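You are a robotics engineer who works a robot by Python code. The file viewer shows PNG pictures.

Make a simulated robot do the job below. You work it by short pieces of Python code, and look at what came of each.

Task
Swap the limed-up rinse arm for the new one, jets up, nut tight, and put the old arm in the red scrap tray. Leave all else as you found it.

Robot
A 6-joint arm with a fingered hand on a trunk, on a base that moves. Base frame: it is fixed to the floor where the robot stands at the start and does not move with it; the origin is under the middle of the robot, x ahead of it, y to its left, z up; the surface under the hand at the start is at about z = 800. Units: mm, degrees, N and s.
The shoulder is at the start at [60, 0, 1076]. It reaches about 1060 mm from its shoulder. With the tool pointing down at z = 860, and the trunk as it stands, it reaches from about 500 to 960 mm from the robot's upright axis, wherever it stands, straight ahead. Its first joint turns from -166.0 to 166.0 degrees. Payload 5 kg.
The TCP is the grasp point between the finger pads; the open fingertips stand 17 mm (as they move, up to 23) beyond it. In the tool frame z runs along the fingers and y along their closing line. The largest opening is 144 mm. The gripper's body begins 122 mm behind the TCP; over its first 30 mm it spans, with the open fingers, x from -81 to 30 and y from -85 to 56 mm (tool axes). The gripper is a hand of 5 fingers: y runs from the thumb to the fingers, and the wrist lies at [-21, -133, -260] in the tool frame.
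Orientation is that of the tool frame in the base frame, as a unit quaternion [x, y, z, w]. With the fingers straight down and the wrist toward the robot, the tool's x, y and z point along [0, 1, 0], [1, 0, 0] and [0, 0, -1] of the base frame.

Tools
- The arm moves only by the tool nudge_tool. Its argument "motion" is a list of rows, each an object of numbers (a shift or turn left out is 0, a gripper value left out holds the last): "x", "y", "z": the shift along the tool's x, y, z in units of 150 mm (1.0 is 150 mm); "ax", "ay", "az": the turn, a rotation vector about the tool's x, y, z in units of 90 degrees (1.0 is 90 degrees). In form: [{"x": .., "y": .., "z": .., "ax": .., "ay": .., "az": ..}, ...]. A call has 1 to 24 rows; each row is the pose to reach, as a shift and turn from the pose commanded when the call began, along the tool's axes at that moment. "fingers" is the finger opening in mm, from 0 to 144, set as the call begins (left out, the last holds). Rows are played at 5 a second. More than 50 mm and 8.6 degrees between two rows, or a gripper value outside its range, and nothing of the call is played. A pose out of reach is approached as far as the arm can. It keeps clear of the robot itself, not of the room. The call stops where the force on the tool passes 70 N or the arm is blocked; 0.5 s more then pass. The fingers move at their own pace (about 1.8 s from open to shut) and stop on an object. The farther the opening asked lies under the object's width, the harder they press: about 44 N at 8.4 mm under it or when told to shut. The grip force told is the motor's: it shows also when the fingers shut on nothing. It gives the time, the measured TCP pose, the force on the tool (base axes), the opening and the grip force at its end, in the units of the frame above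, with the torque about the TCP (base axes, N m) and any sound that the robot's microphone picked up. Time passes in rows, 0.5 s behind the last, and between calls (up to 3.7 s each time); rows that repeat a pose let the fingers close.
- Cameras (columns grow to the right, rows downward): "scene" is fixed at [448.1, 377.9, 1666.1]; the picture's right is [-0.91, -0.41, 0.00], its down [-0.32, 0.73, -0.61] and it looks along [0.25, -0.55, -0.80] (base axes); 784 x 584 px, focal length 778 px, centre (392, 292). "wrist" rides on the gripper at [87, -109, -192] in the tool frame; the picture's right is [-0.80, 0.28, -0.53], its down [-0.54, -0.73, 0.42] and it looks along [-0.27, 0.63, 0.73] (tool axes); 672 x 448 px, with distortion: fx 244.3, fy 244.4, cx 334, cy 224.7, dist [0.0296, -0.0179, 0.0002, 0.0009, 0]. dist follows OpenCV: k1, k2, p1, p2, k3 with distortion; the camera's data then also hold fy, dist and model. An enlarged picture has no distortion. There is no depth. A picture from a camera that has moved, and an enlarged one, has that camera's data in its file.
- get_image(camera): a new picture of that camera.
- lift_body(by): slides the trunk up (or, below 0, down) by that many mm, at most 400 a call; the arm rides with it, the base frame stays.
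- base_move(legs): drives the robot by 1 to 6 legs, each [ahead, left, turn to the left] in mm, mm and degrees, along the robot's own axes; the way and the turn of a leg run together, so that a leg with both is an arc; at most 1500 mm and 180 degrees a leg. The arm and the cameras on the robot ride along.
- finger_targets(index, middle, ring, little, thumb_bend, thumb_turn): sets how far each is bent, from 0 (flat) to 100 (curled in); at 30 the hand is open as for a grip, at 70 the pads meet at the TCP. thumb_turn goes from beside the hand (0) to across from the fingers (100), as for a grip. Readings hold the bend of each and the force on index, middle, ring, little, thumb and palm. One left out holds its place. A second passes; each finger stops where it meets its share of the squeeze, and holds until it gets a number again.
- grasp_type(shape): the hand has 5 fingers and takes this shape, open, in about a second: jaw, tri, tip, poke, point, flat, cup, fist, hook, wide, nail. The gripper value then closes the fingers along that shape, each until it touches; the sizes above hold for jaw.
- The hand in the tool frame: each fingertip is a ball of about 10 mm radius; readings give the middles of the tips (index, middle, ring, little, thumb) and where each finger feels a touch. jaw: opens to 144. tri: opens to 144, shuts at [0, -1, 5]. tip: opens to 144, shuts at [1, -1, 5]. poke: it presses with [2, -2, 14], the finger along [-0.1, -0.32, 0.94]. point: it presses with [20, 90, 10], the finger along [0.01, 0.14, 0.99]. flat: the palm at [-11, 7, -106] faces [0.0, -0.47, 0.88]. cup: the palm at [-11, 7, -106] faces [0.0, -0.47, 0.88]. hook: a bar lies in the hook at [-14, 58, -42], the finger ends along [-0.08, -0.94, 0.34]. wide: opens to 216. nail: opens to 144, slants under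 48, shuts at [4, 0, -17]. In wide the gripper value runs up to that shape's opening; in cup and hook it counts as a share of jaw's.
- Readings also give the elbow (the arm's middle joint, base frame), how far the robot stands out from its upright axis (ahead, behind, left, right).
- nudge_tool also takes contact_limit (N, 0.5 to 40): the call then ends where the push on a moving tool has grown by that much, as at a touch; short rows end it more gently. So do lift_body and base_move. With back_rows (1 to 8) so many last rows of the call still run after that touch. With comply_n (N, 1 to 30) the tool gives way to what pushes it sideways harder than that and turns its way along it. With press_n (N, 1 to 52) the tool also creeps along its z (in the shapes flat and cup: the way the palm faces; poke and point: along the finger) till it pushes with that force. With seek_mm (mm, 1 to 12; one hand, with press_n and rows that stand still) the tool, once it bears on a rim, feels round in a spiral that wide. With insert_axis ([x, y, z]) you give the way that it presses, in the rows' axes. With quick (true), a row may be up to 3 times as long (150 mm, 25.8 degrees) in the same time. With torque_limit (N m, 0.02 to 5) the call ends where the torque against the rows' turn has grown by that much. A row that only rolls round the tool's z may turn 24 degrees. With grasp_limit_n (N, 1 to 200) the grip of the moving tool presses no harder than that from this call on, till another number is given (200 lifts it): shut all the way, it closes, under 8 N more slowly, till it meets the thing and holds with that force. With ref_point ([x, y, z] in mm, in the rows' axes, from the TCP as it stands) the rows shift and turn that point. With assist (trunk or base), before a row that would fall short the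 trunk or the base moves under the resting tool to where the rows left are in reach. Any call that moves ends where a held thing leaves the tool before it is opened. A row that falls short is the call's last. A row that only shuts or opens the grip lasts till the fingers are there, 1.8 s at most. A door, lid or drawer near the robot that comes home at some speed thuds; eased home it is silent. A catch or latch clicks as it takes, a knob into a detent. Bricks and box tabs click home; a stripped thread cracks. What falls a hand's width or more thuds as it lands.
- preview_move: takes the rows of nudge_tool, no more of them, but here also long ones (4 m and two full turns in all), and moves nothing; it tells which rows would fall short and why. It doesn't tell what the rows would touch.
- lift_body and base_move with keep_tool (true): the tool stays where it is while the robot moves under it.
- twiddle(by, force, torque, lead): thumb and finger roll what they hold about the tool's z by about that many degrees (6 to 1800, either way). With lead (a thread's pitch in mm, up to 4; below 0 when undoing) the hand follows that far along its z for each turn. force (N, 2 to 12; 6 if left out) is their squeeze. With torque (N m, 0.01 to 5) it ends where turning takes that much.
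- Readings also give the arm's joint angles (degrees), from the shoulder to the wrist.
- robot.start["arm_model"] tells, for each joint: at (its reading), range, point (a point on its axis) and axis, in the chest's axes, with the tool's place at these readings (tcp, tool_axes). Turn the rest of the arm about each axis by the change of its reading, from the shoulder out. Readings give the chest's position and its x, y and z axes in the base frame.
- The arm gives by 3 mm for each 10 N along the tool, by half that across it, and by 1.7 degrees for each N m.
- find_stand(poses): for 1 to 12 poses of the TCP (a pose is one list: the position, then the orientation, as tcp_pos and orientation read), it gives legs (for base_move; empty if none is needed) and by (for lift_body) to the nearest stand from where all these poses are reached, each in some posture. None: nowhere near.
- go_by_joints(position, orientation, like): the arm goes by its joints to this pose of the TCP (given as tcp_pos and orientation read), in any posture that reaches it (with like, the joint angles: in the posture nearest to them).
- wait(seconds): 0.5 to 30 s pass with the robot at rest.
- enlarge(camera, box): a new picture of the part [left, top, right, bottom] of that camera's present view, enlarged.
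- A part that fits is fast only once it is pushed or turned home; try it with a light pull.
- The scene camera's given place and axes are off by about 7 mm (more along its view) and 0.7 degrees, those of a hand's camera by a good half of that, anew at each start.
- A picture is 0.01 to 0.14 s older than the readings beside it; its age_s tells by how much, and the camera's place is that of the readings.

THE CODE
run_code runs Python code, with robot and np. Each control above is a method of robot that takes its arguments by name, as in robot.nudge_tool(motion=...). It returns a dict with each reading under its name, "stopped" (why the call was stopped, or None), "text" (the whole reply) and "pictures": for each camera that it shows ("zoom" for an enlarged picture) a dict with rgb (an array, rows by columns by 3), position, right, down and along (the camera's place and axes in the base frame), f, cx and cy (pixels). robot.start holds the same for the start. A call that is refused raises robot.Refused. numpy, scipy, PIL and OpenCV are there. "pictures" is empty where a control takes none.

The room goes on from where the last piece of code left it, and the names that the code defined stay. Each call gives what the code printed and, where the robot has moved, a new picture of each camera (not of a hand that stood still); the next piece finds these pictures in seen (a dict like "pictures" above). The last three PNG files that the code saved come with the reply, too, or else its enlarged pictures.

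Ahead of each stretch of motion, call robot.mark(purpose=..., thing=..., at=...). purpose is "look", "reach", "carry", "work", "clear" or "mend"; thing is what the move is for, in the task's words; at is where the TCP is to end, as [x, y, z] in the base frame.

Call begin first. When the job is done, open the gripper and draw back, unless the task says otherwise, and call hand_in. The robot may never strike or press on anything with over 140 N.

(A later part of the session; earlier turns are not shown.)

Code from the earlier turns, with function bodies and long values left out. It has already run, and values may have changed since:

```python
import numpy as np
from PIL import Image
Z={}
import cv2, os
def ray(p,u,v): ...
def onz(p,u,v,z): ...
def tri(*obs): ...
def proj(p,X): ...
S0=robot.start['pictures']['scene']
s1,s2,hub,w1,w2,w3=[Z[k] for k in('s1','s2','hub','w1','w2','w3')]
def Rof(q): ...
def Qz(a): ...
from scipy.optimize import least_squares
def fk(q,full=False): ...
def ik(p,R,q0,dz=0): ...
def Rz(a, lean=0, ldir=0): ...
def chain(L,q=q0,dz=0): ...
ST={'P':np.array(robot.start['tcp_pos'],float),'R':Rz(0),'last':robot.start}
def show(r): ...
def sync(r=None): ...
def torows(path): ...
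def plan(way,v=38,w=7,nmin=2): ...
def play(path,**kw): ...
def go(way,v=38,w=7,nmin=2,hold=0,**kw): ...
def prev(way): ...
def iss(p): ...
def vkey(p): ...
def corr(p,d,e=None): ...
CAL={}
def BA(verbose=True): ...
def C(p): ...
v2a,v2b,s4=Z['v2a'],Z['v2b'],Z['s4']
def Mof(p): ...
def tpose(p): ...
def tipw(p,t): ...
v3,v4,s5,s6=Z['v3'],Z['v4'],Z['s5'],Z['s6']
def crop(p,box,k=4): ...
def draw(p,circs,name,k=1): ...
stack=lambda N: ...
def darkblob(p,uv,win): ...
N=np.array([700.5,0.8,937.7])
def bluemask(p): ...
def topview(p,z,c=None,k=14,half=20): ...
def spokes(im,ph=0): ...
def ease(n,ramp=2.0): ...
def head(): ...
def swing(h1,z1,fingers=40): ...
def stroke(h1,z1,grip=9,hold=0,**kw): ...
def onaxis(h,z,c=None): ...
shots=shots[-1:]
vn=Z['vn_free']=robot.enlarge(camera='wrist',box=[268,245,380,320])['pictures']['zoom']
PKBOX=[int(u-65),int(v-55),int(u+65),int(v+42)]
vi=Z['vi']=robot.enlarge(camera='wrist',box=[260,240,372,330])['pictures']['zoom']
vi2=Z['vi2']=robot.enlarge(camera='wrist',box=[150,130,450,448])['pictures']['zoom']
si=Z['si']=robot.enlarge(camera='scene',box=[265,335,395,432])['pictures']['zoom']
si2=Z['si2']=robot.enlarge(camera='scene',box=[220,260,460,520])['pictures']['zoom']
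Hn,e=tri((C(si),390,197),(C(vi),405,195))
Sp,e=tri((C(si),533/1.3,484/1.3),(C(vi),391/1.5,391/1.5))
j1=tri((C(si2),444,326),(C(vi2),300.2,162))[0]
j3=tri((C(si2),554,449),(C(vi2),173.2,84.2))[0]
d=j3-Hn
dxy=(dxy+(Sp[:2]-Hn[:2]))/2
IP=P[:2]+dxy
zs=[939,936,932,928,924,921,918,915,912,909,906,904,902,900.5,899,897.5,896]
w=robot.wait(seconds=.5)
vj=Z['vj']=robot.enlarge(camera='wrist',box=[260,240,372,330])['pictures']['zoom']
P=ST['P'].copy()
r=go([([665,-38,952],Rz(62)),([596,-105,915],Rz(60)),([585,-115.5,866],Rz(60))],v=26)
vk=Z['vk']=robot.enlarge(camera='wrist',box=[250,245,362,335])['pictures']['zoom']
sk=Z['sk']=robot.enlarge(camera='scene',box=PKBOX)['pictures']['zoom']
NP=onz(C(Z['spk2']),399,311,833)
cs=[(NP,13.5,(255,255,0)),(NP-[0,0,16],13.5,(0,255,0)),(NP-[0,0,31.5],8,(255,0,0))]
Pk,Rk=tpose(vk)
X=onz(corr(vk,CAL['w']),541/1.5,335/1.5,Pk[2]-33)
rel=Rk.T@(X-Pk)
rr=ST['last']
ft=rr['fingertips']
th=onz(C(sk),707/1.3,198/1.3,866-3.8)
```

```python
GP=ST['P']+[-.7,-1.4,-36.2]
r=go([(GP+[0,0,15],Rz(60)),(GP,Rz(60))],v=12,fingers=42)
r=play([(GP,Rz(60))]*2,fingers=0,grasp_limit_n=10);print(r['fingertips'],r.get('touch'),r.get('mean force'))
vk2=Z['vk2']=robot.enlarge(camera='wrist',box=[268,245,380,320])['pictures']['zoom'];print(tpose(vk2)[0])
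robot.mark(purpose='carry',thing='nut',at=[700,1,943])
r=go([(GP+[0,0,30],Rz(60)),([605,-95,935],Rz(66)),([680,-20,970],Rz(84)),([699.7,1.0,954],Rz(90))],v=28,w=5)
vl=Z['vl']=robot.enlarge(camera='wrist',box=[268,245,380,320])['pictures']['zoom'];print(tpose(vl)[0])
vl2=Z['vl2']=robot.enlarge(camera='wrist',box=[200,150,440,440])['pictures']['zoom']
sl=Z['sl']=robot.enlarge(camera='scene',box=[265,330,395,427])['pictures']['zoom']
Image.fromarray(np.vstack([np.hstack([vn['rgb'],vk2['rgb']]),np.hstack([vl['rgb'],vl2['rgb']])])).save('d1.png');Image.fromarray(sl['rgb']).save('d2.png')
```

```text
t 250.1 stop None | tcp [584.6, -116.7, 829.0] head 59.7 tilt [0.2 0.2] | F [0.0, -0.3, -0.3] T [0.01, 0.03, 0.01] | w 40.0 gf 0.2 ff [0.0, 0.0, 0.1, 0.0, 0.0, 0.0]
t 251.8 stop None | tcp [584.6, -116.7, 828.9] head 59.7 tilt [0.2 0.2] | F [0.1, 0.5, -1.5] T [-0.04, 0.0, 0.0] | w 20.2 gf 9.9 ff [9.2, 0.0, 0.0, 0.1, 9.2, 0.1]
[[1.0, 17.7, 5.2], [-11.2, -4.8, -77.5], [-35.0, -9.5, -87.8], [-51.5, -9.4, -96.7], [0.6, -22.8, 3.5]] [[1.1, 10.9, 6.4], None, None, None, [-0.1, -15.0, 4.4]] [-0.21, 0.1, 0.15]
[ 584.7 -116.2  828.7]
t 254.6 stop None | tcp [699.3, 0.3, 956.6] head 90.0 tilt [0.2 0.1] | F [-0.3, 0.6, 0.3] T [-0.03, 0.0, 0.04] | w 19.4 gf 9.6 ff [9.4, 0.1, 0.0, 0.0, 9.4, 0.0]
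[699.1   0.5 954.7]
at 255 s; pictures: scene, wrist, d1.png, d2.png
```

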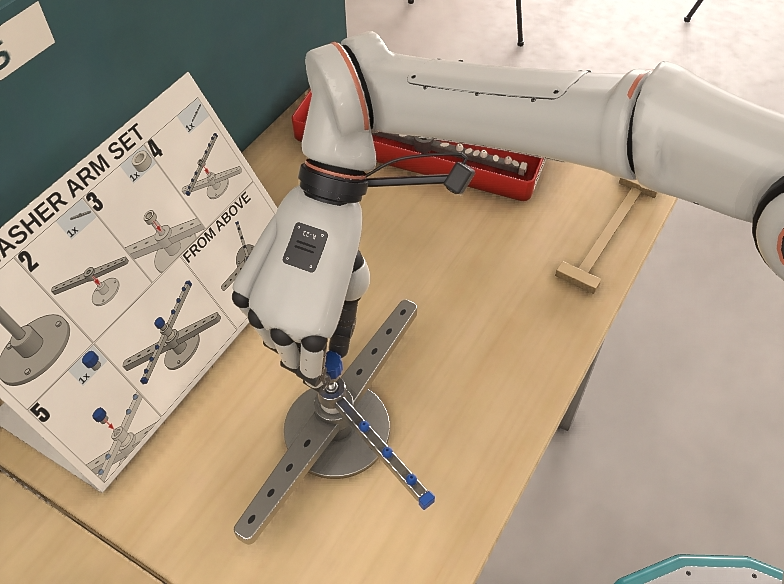

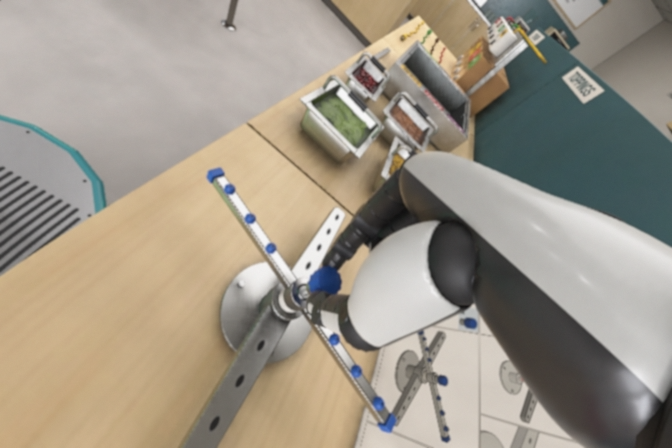

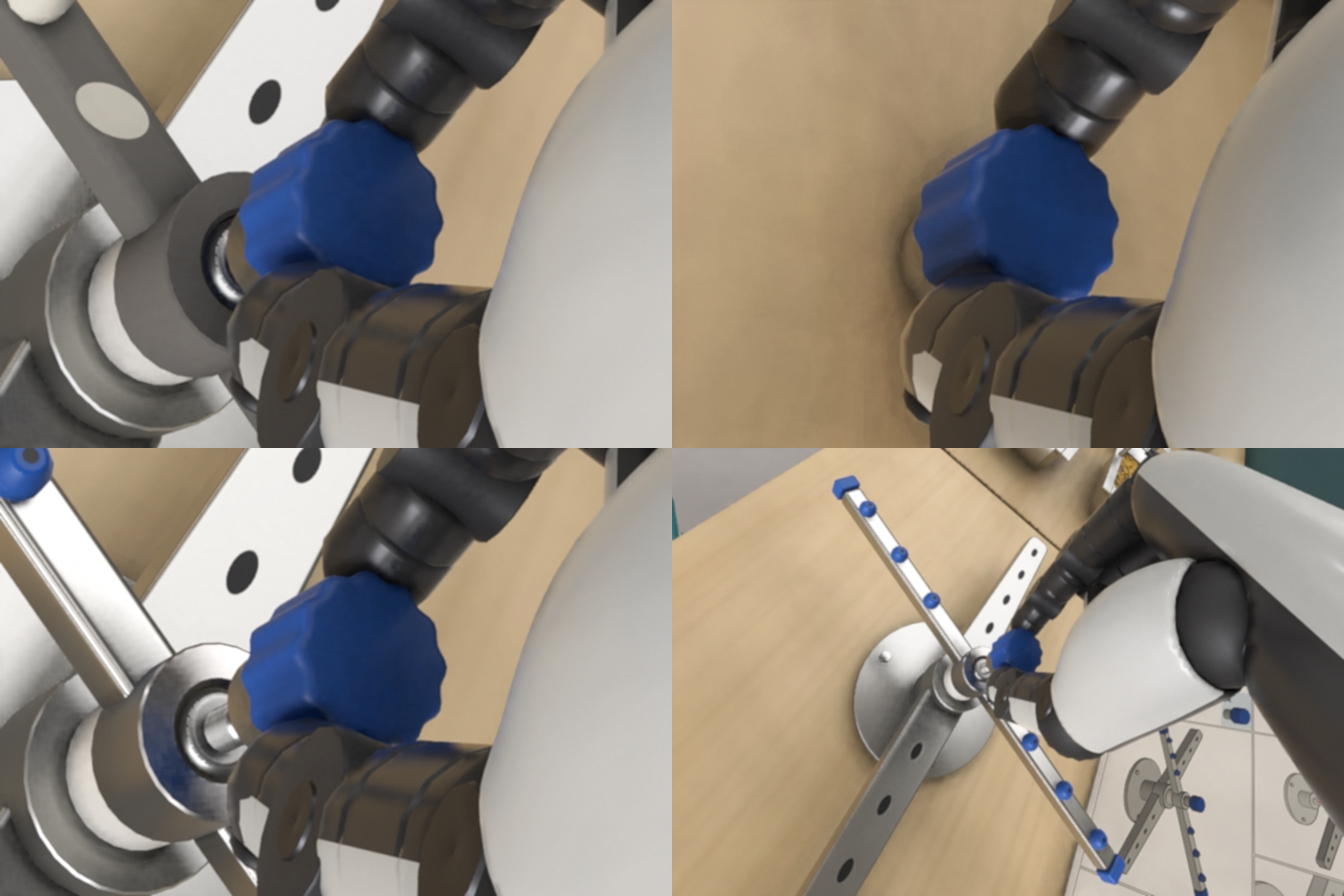

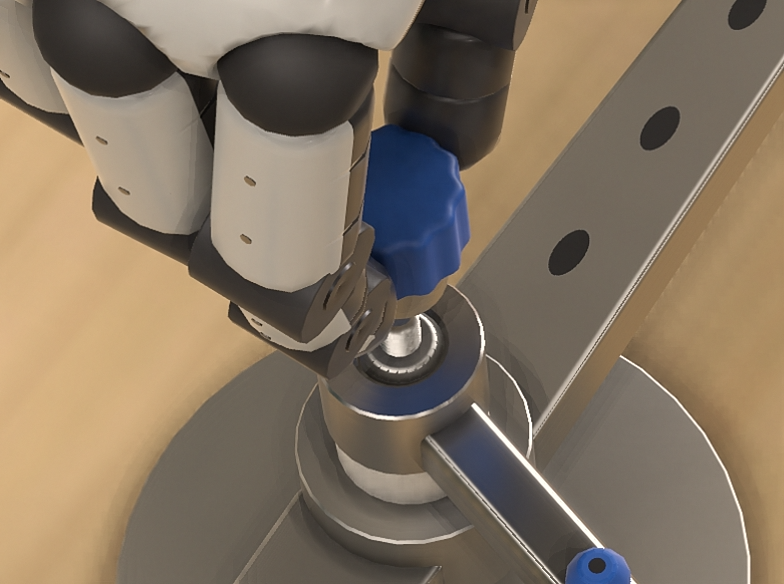

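```python
def refine(p,keys=('wh3','wh4','wh2','wl1','wl2','wl3')):
    obs=[]
    for k in keys:
        uv=proj(corr(p,CAL['w']),CAL['X'][k]);b=darkblob(p,uv,12 if k[1]=='h' else 6)
        if b and np.linalg.norm(b[0]-uv)<5 and b[1]<260: obs.append((CAL['X'][k],b[0]-.3));print(k,b[0]-uv,b[1],end='; ')
    s=least_squares(lambda e:np.r_[e/[.8,.8,.8,.15,.15,.15],np.concatenate([(proj(corr(p,CAL['w'],e),X)-uv)/.4 for X,uv in obs])],np.zeros(6),loss='soft_l1')
    print(s.x);CAL['E'][vkey(p)]=s.x
refine(vl2)
def ntop(p,z,k=14):
    im=topview(p,z,c=[700.5,.5],k=k);h=im.shape[0]//2;cv2.circle(im,(h,h),int(13.6*k),(255,255,0),1);cv2.drawMarker(im,(h,h),(255,255,0));return im
def htop(p,z,k=14):
    im=topview(p,z,c=[700.5,.5],k=k);h=im.shape[0]//2
    for rr in(16,9.3): cv2.circle(im,(h,h),int(rr*k),(255,0,0),1)
    return im
Image.fromarray(np.vstack([np.hstack([ntop(sl,958),ntop(vl,958)]),np.hstack([htop(sl,905.3),htop(vl,905.3)])])).save('d1.png')
```

```text
wh3 [-2.6  1.3] 150; wh4 [-2.3  1.2] 108; wh2 [-2.9  1.9] 205; wl1 [-1.3  0. ] 27; wl2 [-1.7  0.3] 34; wl3 [-1.7  0.4] 43; [ 0.7 -0.1  0.8 -0.   0.2  0. ]
at 255 s; pictures: d1.png
```

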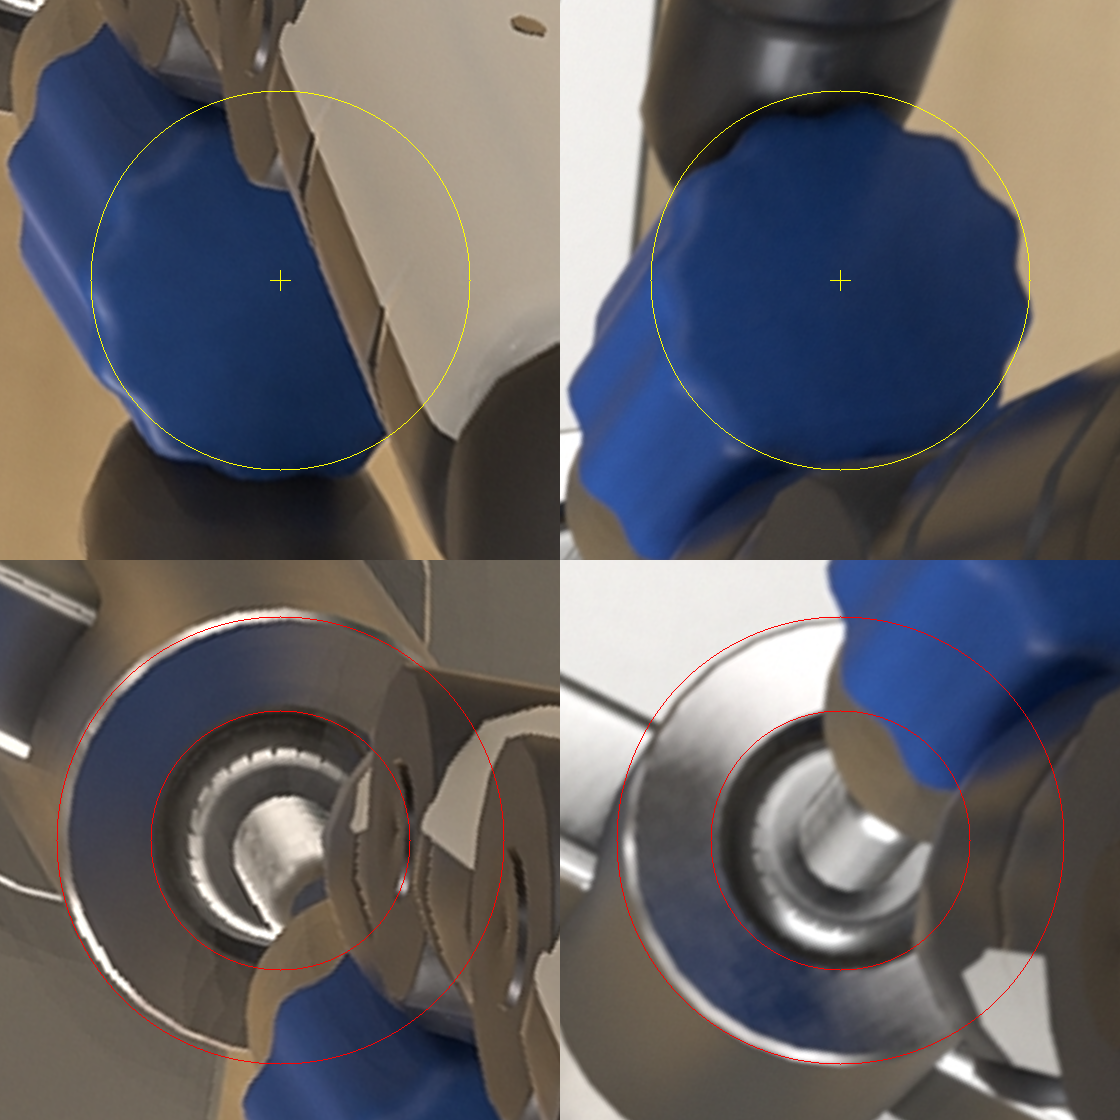

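```python
LP=ST['P'][:2]+[-.1,.9];print(LP)
r=play([([*LP,z],Rz(90)) for z in(952,949,946.5,944.5,943,941.5,940,938.5,937,935.5,934,932.5)],contact_limit=3.5)
w=robot.wait(seconds=.5);print(w['mean force'],w['ft_torque'],w['tcp_pos'])
vm=Z['vm']=robot.enlarge(camera='wrist',box=[268,245,380,320])['pictures']['zoom'];print(tpose(vm)[0])
sm=Z['sm']=robot.enlarge(camera='scene',box=[265,330,395,427])['pictures']['zoom']
Image.fromarray(np.hstack([crop(p,(360,150,490,425),2.5) for p in (s6,shots[-2],shots[-1],sm)])).save('cmp.png');Image.fromarray(vm['rgb']).save('d1.png')
```

```text
[699.6   1.9]
t 257.2 stop stopped in row 10: the force on the tool changed by as much as was asked; the commanded pose now lies on the row's line, as far along as the tool got | tcp [699.6, 2.5, 940.6] head 89.9 tilt [0.3 0.3] | F [2.1, -1.7, -0.3] T [-0.03, 0.0, -0.02] | w 19.0 gf 10.7 ff [8.5, 0.0, 0.1, 0.0, 9.9, 0.1]
clock: 257.2
tcp_pos: [699.6, 2.5, 940.6]
orientation: [0.001, 1.0, 0.003, 0.003]
ft_force: [2.1, -1.7, -0.3]
ft_torque: [-0.03, 0.0, -0.02]
grip_width: 19.0
grasp_force: 10.7
shape: tip
bend: [64.0, 100.0, 100.0, 100.0, 63.0, 100.0]
finger forces: [8.5, 0.0, 0.1, 0.0, 9.9, 0.1]
fingertips: [[0.7, 18.7, 6.0], [-12.2, -2.7, -83.3], [-36.6, -5.7, -93.1], [-53.0, -7.6, -100.2], [1.0, -24.7, 4.3]]
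touch: [[1.2, 10.9, 5.7], -, -, -, [0.8, -14.5, 4.5]]
joint angles: [11.4, 43.6, 0.0, 66.4, 7.9, 96.5, -140.6]
elbow: [327.5, -53.7, 1302.0]
joints allow a turn about the tool's z of: [80.0, -20.0]
trunk travel left (down, up): [-485.0, 105.0]
robot x, y, heading: [-0.1, 1.2, 0.1]
stands out: [788.0, 319.0, 319.0, 319.0]
chest position: [2.2, -0.3, 1075.3]
chest axes: [[1.0, 0.0, -0.0018], [0.0, 1.0, 0.0], [0.0018, 0.0, 1.0]]
stopped in row 10: the force on the tool changed by as much as was asked; the commanded pose now lies on the row's line, as far along as the tool got
[2.21, -1.7, -0.09] [-0.06, 0.0, 0.0] [699.6, 2.5, 940.6]
[700.4   2.2 939.9]
at 258 s; pictures: scene, wrist, cmp.png, d1.png
```

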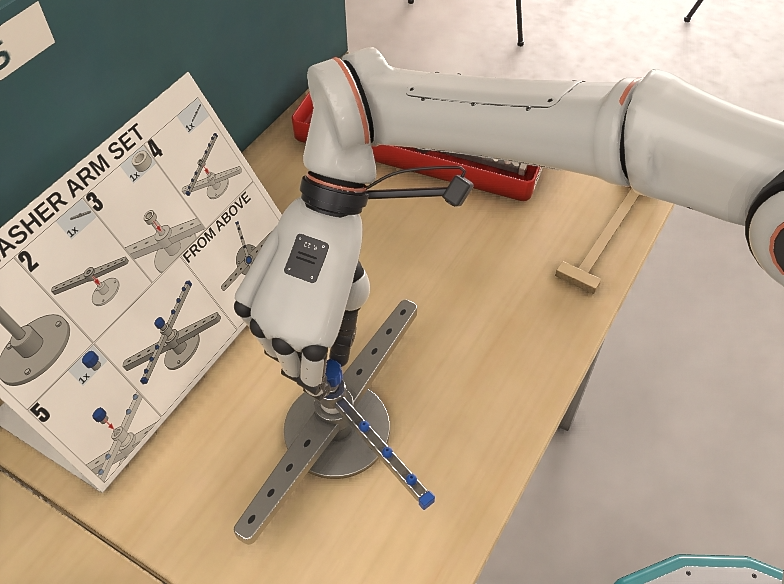

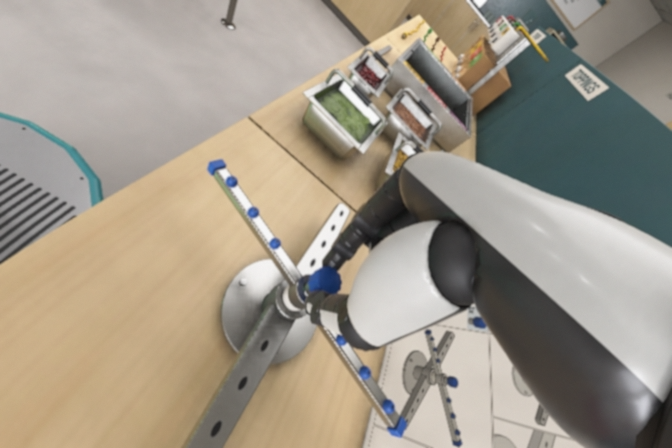

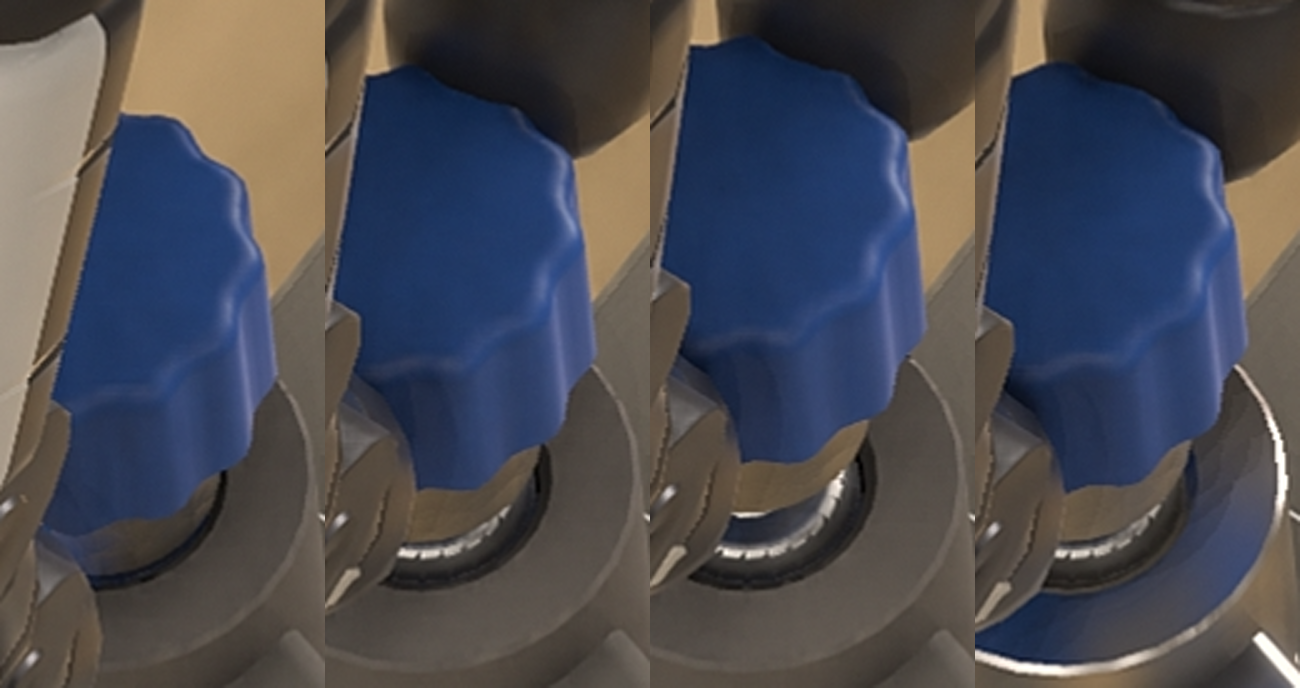

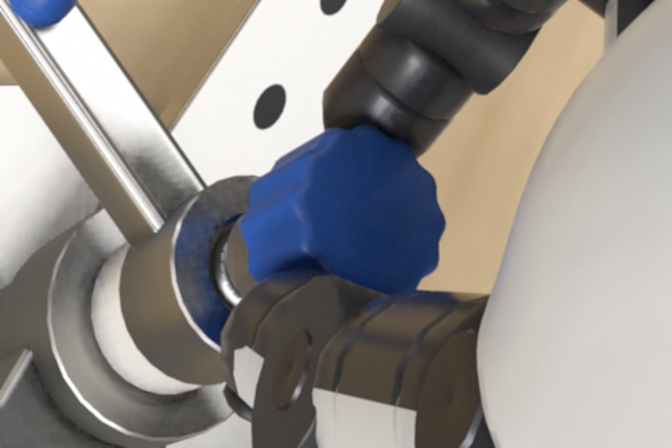

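```python
ST['R']=Rz(90);ST['P']=np.array([699.1,1.8,940.0])
def tstroke(h1,z1,grip=10,close=True,**kw):
    h0,z0=head(),ST['P'][2];n=min(int(np.ceil(abs(h1-h0)/8.4))+2,23)
    ramp=min(2.0,max(.5,n-abs(h1-h0)/8.5))
    path=[(ST['P'].copy(),ST['R']) if close else onaxis(h0,z0-1.2)]+[onaxis(h0+(h1-h0)*s,z0-(0 if close else 1.2)*(1-s)+(z1-z0)*s) for s in ease(n,ramp)]
    r=play(path,fingers=0,grasp_limit_n=grip,**kw);print(r['fingertips'][0],r['fingertips'][4],r.get('sound'));return r
robot.mark(purpose='work',thing='nut',at=[700.5,0.8,938])
r=tstroke(-90,937.6,close=False,torque_limit=0.15)
if not r['stopped']:
    r=swing(90,938.8)
    T1=robot.enlarge(camera='scene',box=[265,330,395,427])['pictures']['zoom']
    Image.fromarray(np.hstack([crop(p,(360,150,490,425),2.5) for p in (s6,sm,T1)])).save('cmp.png')
```

```text
t 263.0 stop None | tcp [699.4, -0.5, 938.3] head -89.9 tilt [ 0.1 -0.1] | F [-1.8, -4.1, 3.0] T [-0.1, -0.03, 0.03] | w 19.5 gf 10.2 ff [11.2, 0.0, 0.1, 0.0, 7.5, 0.0]
[1.4, 20.3, 5.5] [0.9, -22.4, 3.8] None
t 270.1 stop None | tcp [702.2, 2.5, 938.2] head 89.9 tilt [ 0.3 -0. ] | F [0.3, -0.7, 0.1] T [0.01, 0.03, 0.02] | w 41.5 gf 0.1 ff [0.0, 0.1, 0.0, 0.1, 0.0, 0.0]
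at 270 s; pictures: scene, wrist, cmp.png
```

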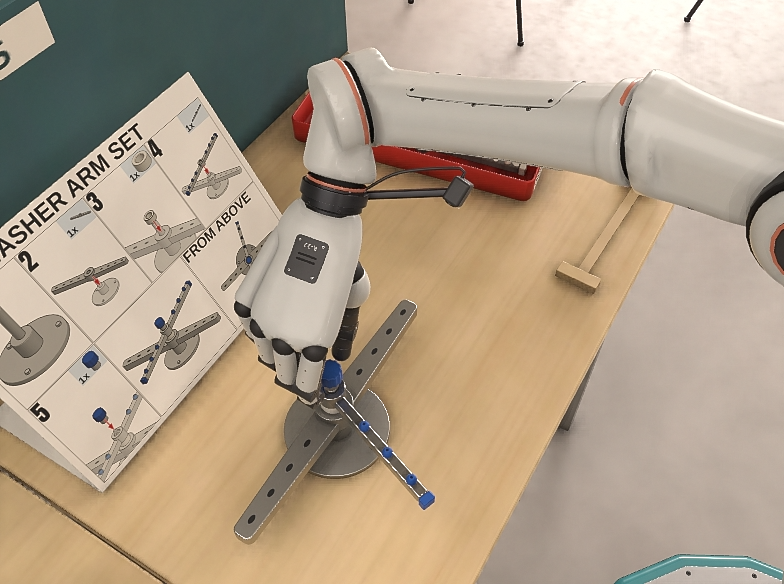

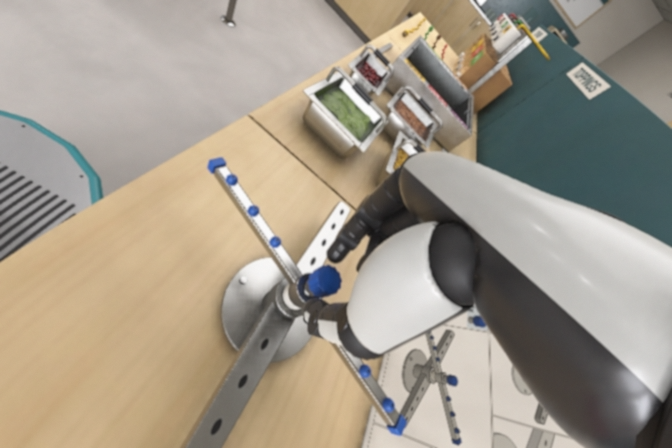

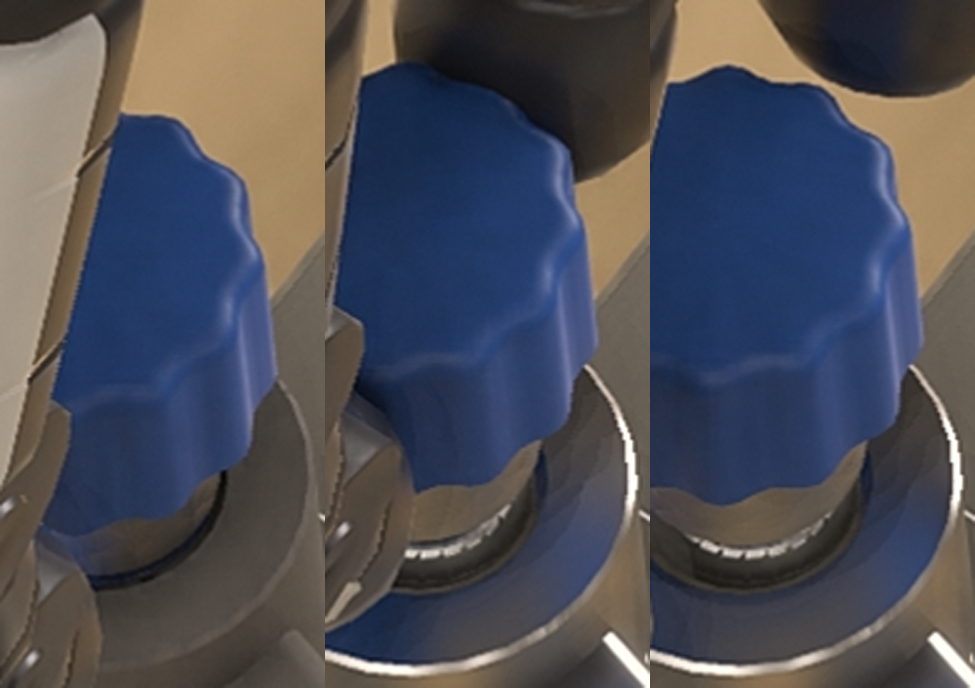

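```python
from scipy.ndimage import map_coordinates
def outline(p,z0=937.7):
    q=C(p);bm=bluemask(p);pts=[]
    for a in np.radians(np.arange(-150,10,2.)):
        rs=np.arange(9,19,.02);X=np.c_[700.5+rs*np.cos(a),.5+rs*np.sin(a),np.full_like(rs,z0)]-q['position'];d=X@q['along']
        u,v=q['cx']-.5+q['f']*(X@q['right'])/d,q['cy']-.5+q['f']*(X@q['down'])/d
        b=map_coordinates(bm,[v,u],order=1)
        if b[0]<.15: continue
        i=np.argmax(b<.03)
        if 0<i<len(rs)-40 and b[i+35]<-.1 and p['rgb'][int(v[i+35]),int(u[i+35])].mean()>110: pts.append((700.5+rs[i]*np.cos(a),.5+rs[i]*np.sin(a)))
    return np.array(pts)
VD=(np.array([700.5,.5])-C(S0)['position'][:2]);TAN=np.linalg.norm(VD)/(C(S0)['position'][2]-937.7);VD/=np.linalg.norm(VD)
def rmod(pts,c,ph,r0,am):
    d=pts-c;return np.hypot(*d.T)-(r0+am*np.cos(12*(np.arctan2(d[:,1],d[:,0])-np.radians(ph))))
o=outline(hub);s=least_squares(lambda x:rmod(o,x[:2],*x[2:]),[700.5,.5,-7,13.2,.4]);KM=s.x;print(len(o),KM,np.std(s.fun))
def nuth(p):
    o=outline(p);best=None
    for ph in(0,10,20):
        s=least_squares(lambda x:rmod(o,KM[:2]+VD*TAN*x[0],x[1],*KM[3:]),[2,ph],loss='soft_l1',f_scale=.1)
        if best is None or s.cost<best.cost: best=s
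    return round(best.x[0],2),round((best.x[1]-KM[2])%30,1),len(o),round(np.std(best.fun),2)
for p in(hub,s4,s5,s6,sm,T1): print(nuth(p))
```

```text
74 [700.4   0.8  -7.3  13.5   0.4] 0.07557274387555071
(np.float64(0.0), np.float64(0.0), 74, np.float64(0.08))
(np.float64(0.03), np.float64(30.0), 74, np.float64(0.08))
(np.float64(-0.08), np.float64(0.2), 72, np.float64(0.08))
(np.float64(-0.16), np.float64(0.6), 35, np.float64(0.07))
(np.float64(4.8), np.float64(30.0), 15, np.float64(0.13))
(np.float64(4.41), np.float64(0.8), 50, np.float64(0.08))
at 270 s; pictures: none, as the robot has not moved
```

```python
hcur=4.4;TH=[T1]
for i in range(5):
    robot.mark(purpose='work',thing='nut',at=[700.5,0.8,934.6+hcur-1])
    r=tstroke(-90,ST['P'][2]-1.2,torque_limit=0.15)
    if r['stopped'] or abs(r['ft_torque'][2])>.12: break
    r=swing(90,934.6+hcur-.6)
    p=robot.enlarge(camera='scene',box=[265,330,395,427])['pictures']['zoom'];TH.append(p);m=nuth(p);print('height',m)
    if m[0]>hcur-.25 or r['stopped']: break
    hcur=m[0]
Image.fromarray(np.hstack([crop(p,(360,150,490,425),2) for p in TH])).save('cmp.png')
```

```text
t 276.4 stop None | tcp [701.6, -0.8, 938.5] head -90.2 tilt [0.7 0.1] | F [-2.7, -3.7, 2.7] T [-0.08, 0.0, 0.04] | w 21.2 gf 9.9 ff [11.6, 0.1, 0.0, 0.1, 8.0, 0.0]
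[1.2, 20.2, 6.1] [0.3, -22.0, 3.8] None
t 283.4 stop None | tcp [701.2, 1.2, 939.0] head 89.9 tilt [0.1 0.2] | F [0.0, 0.9, 0.0] T [-0.02, 0.0, -0.01] | w 42.0 gf 0.0 ff [0.0, 0.0, 0.1, 0.1, 0.1, 0.2]
height (np.float64(3.76), np.float64(3.5), 49, np.float64(0.08))
t 289.7 stop None | tcp [701.0, -0.3, 938.0] head -90.0 tilt [0.5 0.1] | F [-5.0, -5.2, 1.7] T [-0.06, 0.04, 0.04] | w 23.2 gf 10.2 ff [11.0, 0.1, 0.1, 0.1, 7.6, 0.0]
[1.0, 19.8, 6.1] [0.0, -21.4, 4.0] None
t 297.3 stop None | tcp [700.0, 1.5, 938.3] head 89.9 tilt [0.5 0.3] | F [-0.1, -0.3, -0.3] T [0.03, 0.01, -0.03] | w 39.3 gf 0.1 ff [0.0, 0.0, 0.0, 0.0, 0.0, 0.0]
height (np.float64(3.11), np.float64(3.4), 51, np.float64(0.06))
t 303.1 stop None | tcp [700.9, -0.9, 937.0] head -89.9 tilt [ 0.6 -0.2] | F [-6.7, -1.5, 3.3] T [-0.01, 0.02, -0.03] | w 23.4 gf 9.9 ff [9.5, 0.1, 0.1, 0.0, 8.0, 0.0]
[1.1, 20.2, 5.8] [1.6, -23.2, 4.3] None
t 311.0 stop None | tcp [700.0, 2.0, 937.3] head 89.9 tilt [ 0.3 -0.1] | F [0.1, 0.0, -0.3] T [0.01, 0.01, -0.03] | w 38.9 gf 0.1 ff [0.0, 0.0, 0.0, 0.0, 0.1, 0.0]
height (np.float64(2.45), np.float64(3.6), 51, np.float64(0.05))
t 317.3 stop None | tcp [699.1, 0.3, 936.2] head -90.2 tilt [ 0.1 -0.1] | F [-3.7, -5.9, 2.5] T [-0.12, 0.01, 0.05] | w 19.5 gf 9.9 ff [13.1, 0.0, 0.1, 0.0, 7.8, 0.0]
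[0.8, 18.7, 6.1] [-0.1, -23.3, 3.8] None
t 325.1 stop None | tcp [699.4, 1.2, 935.1] head 89.9 tilt [0.2 0.1] | F [-0.5, 0.4, 0.5] T [-0.02, 0.0, 0.0] | w 41.5 gf 0.1 ff [0.0, 0.0, 0.0, 0.0, 0.0, 0.0]
height (np.float64(1.79), np.float64(2.7), 42, np.float64(0.05))
t 331.4 stop None | tcp [701.0, -0.4, 933.9] head -90.1 tilt [ 0.6 -0. ] | F [-1.7, -3.4, -0.7] T [-0.08, 0.02, 0.01] | w 22.7 gf 10.0 ff [10.5, 0.1, 0.0, 0.1, 6.8, 0.0]
[0.4, 20.9, 5.7] [-0.1, -21.8, 3.5] None
t 339.3 stop None | tcp [699.2, 2.6, 936.2] head 89.9 tilt [ 0.2 -0. ] | F [0.4, 0.1, 0.3] T [0.0, -0.06, 0.01] | w 38.0 gf 0.0 ff [0.0, 0.0, 0.0, 0.0, 0.1, 0.0]
height (np.float64(1.16), np.float64(5.2), 46, np.float64(0.04))
at 339 s; pictures: scene, wrist, cmp.png
```

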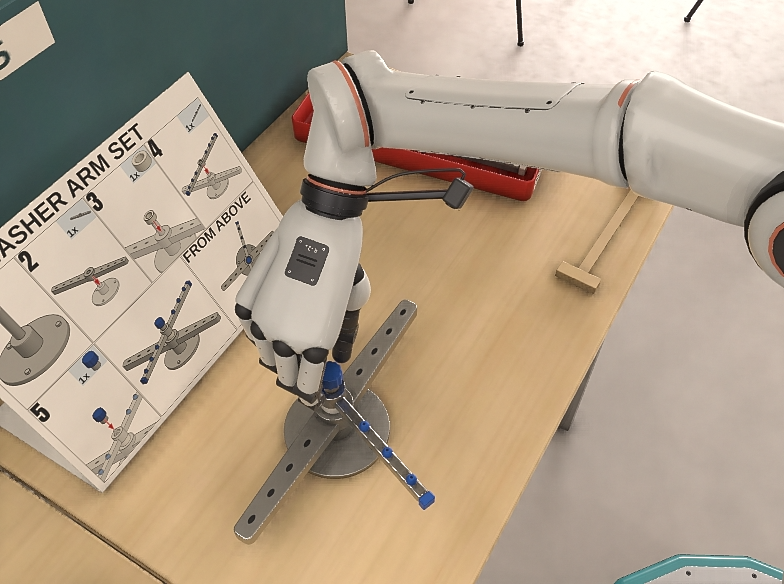

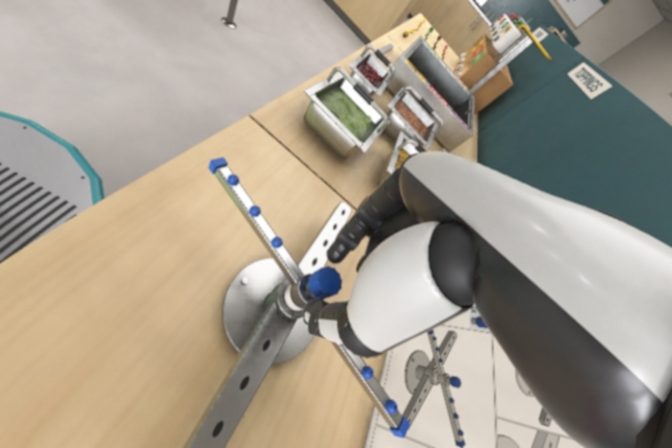

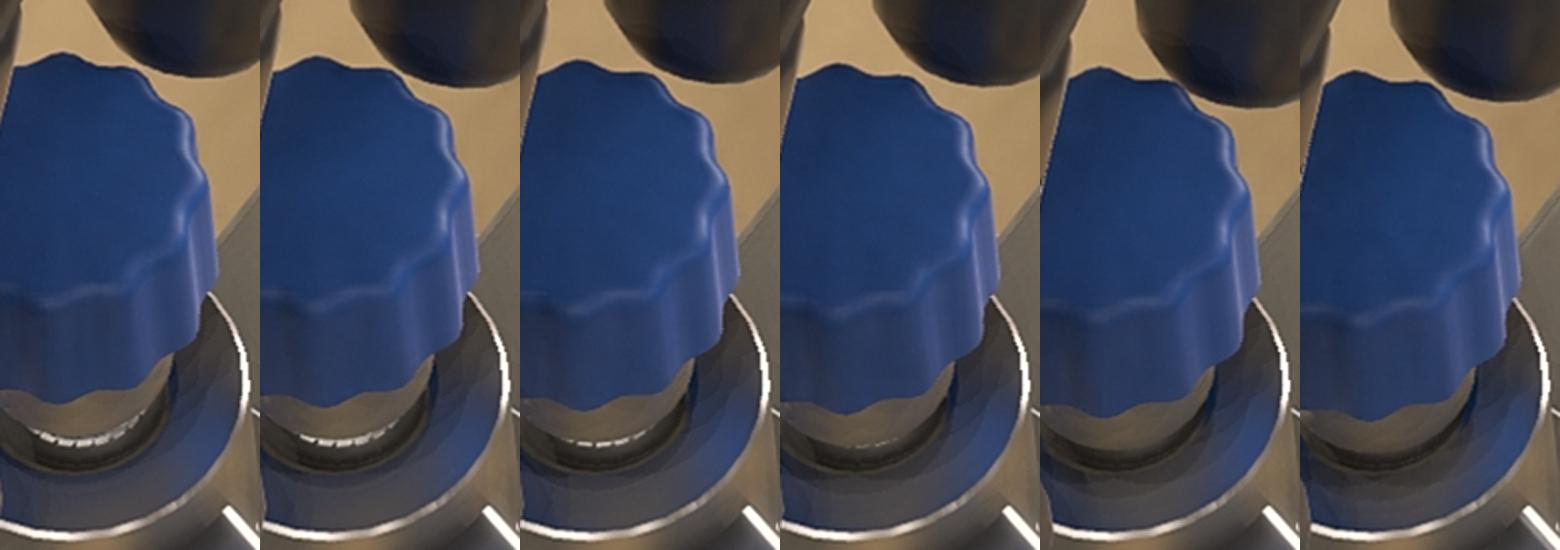

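```python
def onaxis(h,z,c=None):
    c=N if c is None else c;s=np.clip(h/90,0,1);t=np.clip(-h/90,0,1)
    return np.array([c[0]-.8*s-.7*t,c[1]+.3*s-.8*t,z]),Rz(h)
robot.mark(purpose='work',thing='nut',at=[700.5,0.8,934.5])
r=tstroke(-90,ST['P'][2]-1.0,torque_limit=0.15)
if not r['stopped']:
    r=swing(100,934.8)
    p=robot.enlarge(camera='scene',box=[265,330,395,427])['pictures']['zoom'];TH.append(p);print('height',nuth(p))
    r=tstroke(-20,934.3,grip=12,torque_limit=0.15)
    print(r['ft_torque'])
```

```text
t 345.4 stop None | tcp [699.2, -0.6, 934.5] head -90.3 tilt [0.6 0.2] | F [0.8, -3.4, 3.3] T [-0.09, -0.02, 0.0] | w 20.2 gf 10.6 ff [11.6, 0.0, 0.1, 0.0, 8.8, 0.0]
[0.9, 20.2, 6.0] [1.1, -22.3, 3.6] None
t 351.9 stop None | tcp [700.3, 1.5, 934.5] head 100.0 tilt [0.5 0. ] | F [-0.9, 0.7, -0.1] T [-0.04, 0.02, 0.01] | w 42.9 gf 0.0 ff [0.0, 0.0, 0.1, 0.0, 0.0, 0.0]
height (np.float64(0.44), np.float64(4.5), 27, np.float64(0.04))
t 357.0 stop None | tcp [701.3, 0.5, 933.1] head -20.2 tilt [0.4 0.4] | F [-1.3, -3.7, 1.4] T [0.02, 0.04, 0.01] | w 23.4 gf 12.1 ff [10.2, 0.1, 0.0, 0.0, 10.1, 0.1]
[0.8, 19.8, 4.5] [-0.6, -23.3, 4.1] None
[0.02, 0.04, 0.01]
at 357 s; pictures: scene, wrist, 206_zoom.png
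```

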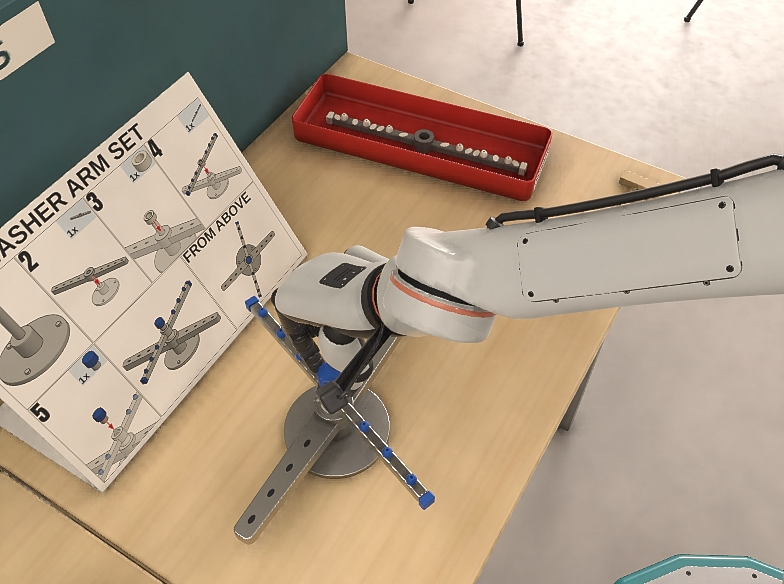

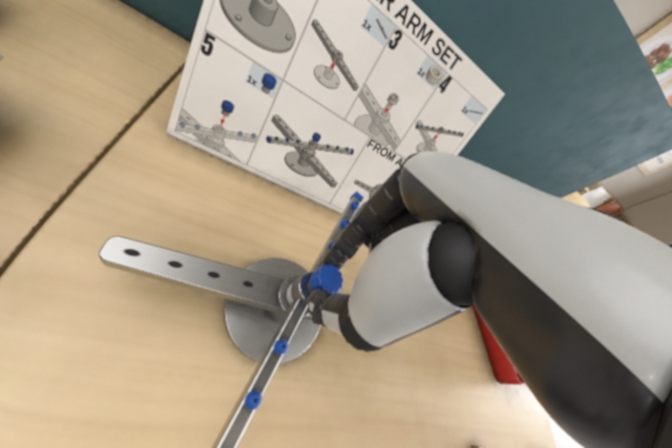

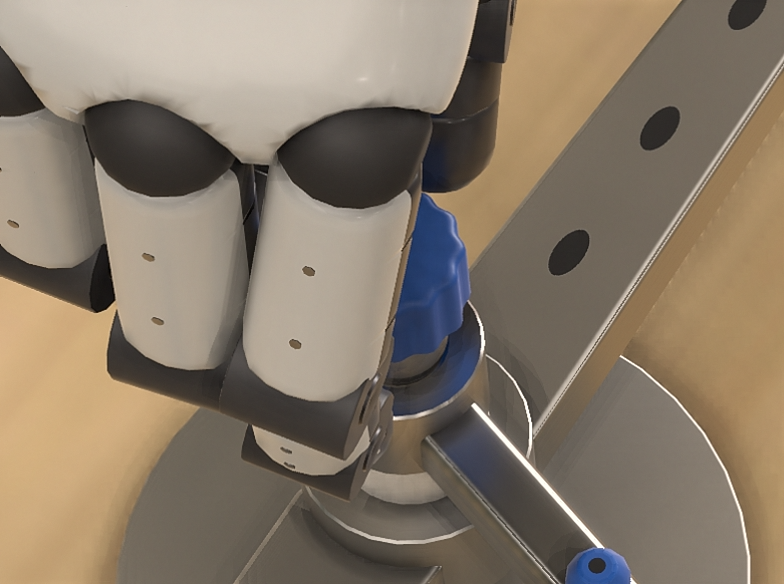

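```python
va=robot.enlarge(camera='wrist',box=[268,245,380,320])['pictures']['zoom']
r=play([onaxis(h,934.2) for h in np.arange(-23,-81,-3.)],fingers=0,grasp_limit_n=18,torque_limit=0.12)
w=robot.wait(seconds=.5);print(w['mean force'],w['ft_torque'],w['fingertips'][0],w['fingertips'][4])
vb=robot.enlarge(camera='wrist',box=[268,245,380,320])['pictures']['zoom']
Image.fromarray(np.hstack([spokes(topview(p,N[2]),-7.3) for p in(va,vb)])).save('d1.png')
```

```text
t 361.2 stop None | tcp [699.5, -0.0, 933.4] head -79.7 tilt [0.7 0.3] | F [-0.6, -2.9, 1.5] T [-0.1, -0.05, 0.14] | w 20.8 gf 17.9 ff [17.7, 0.2, 0.0, 0.0, 14.8, 0.0]
[0.53, -2.49, 1.35] [-0.05, -0.01, 0.17] [2.1, 19.1, 6.5] [-0.7, -21.9, 4.1]
at 362 s; pictures: scene, wrist, d1.png
```

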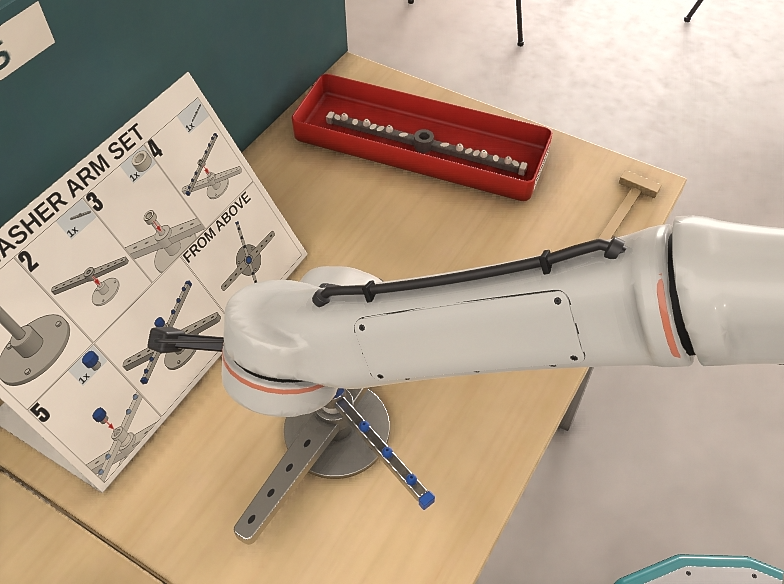

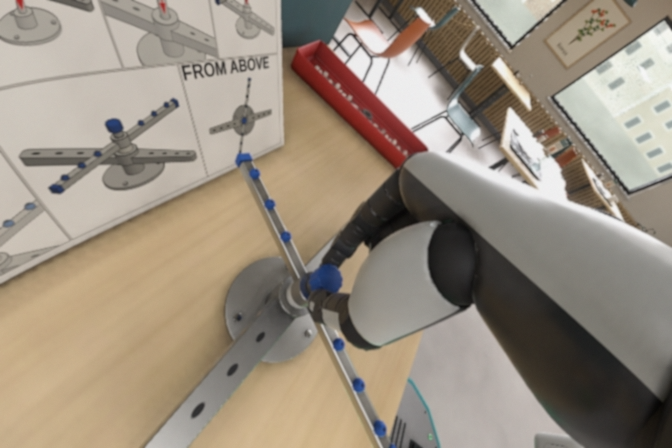

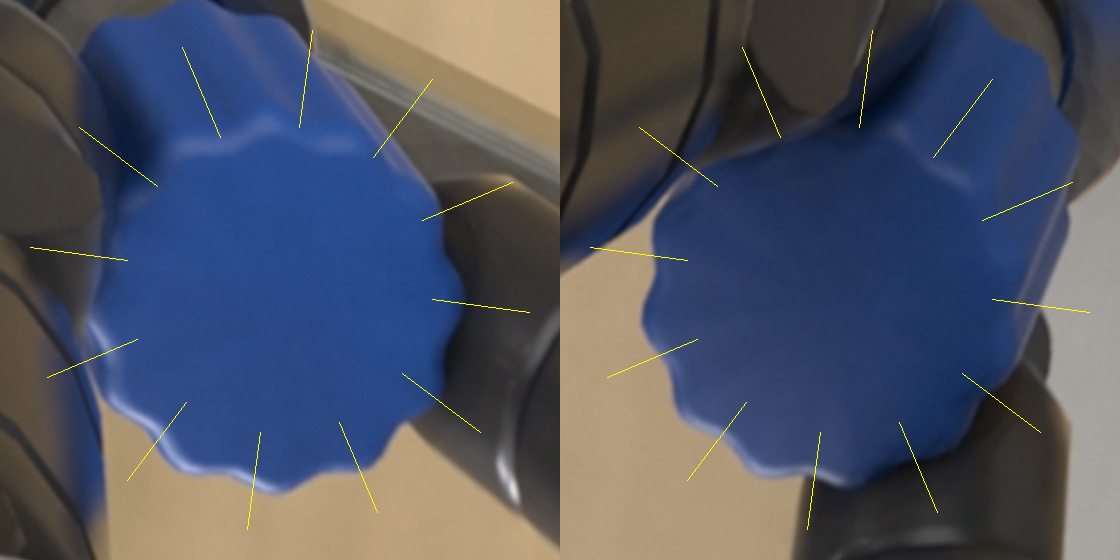

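```python
prev([onaxis(-100,934.2),onaxis(-125,934.2)])
r=play([onaxis(-80,934.2)]+[onaxis(h,934.2) for h in np.arange(-82,-97,-2.)],fingers=0,grasp_limit_n=200,torque_limit=0.3)
print(r['fingertips'][0],r['fingertips'][4],r.get('touch'),r.get('sound'))
vc=robot.enlarge(camera='wrist',box=[268,245,380,320])['pictures']['zoom']
Image.fromarray(np.hstack([spokes(topview(p,N[2]),-7.3) for p in(vb,vc)])).save('d1.png')
```

```text
every row is in reach
fingertips at the last pose, as now bent (base frame): [[690.0, -17.0, 928.0], [692.0, 10.0, 1017.0], [674.0, 26.0, 1027.0], [662.0, 37.0, 1034.0], [712.0, 19.0, 930.0]]
t 363.8 stop None | tcp [700.7, 1.4, 933.4] head -95.5 tilt [ 0.3 -0.1] | F [-0.3, -2.7, -0.1] T [-0.1, -0.04, 0.28] | w 17.3 gf 43.9 ff [41.6, 0.0, 0.0, 0.0, 39.9, 0.1]
[0.6, 20.1, 5.4] [-2.2, -20.4, 2.3] [[1.2, 15.9, 6.6], None, None, None, [-2.0, -13.1, 4.5]] None
at 364 s; pictures: scene, wrist, d1.png
```

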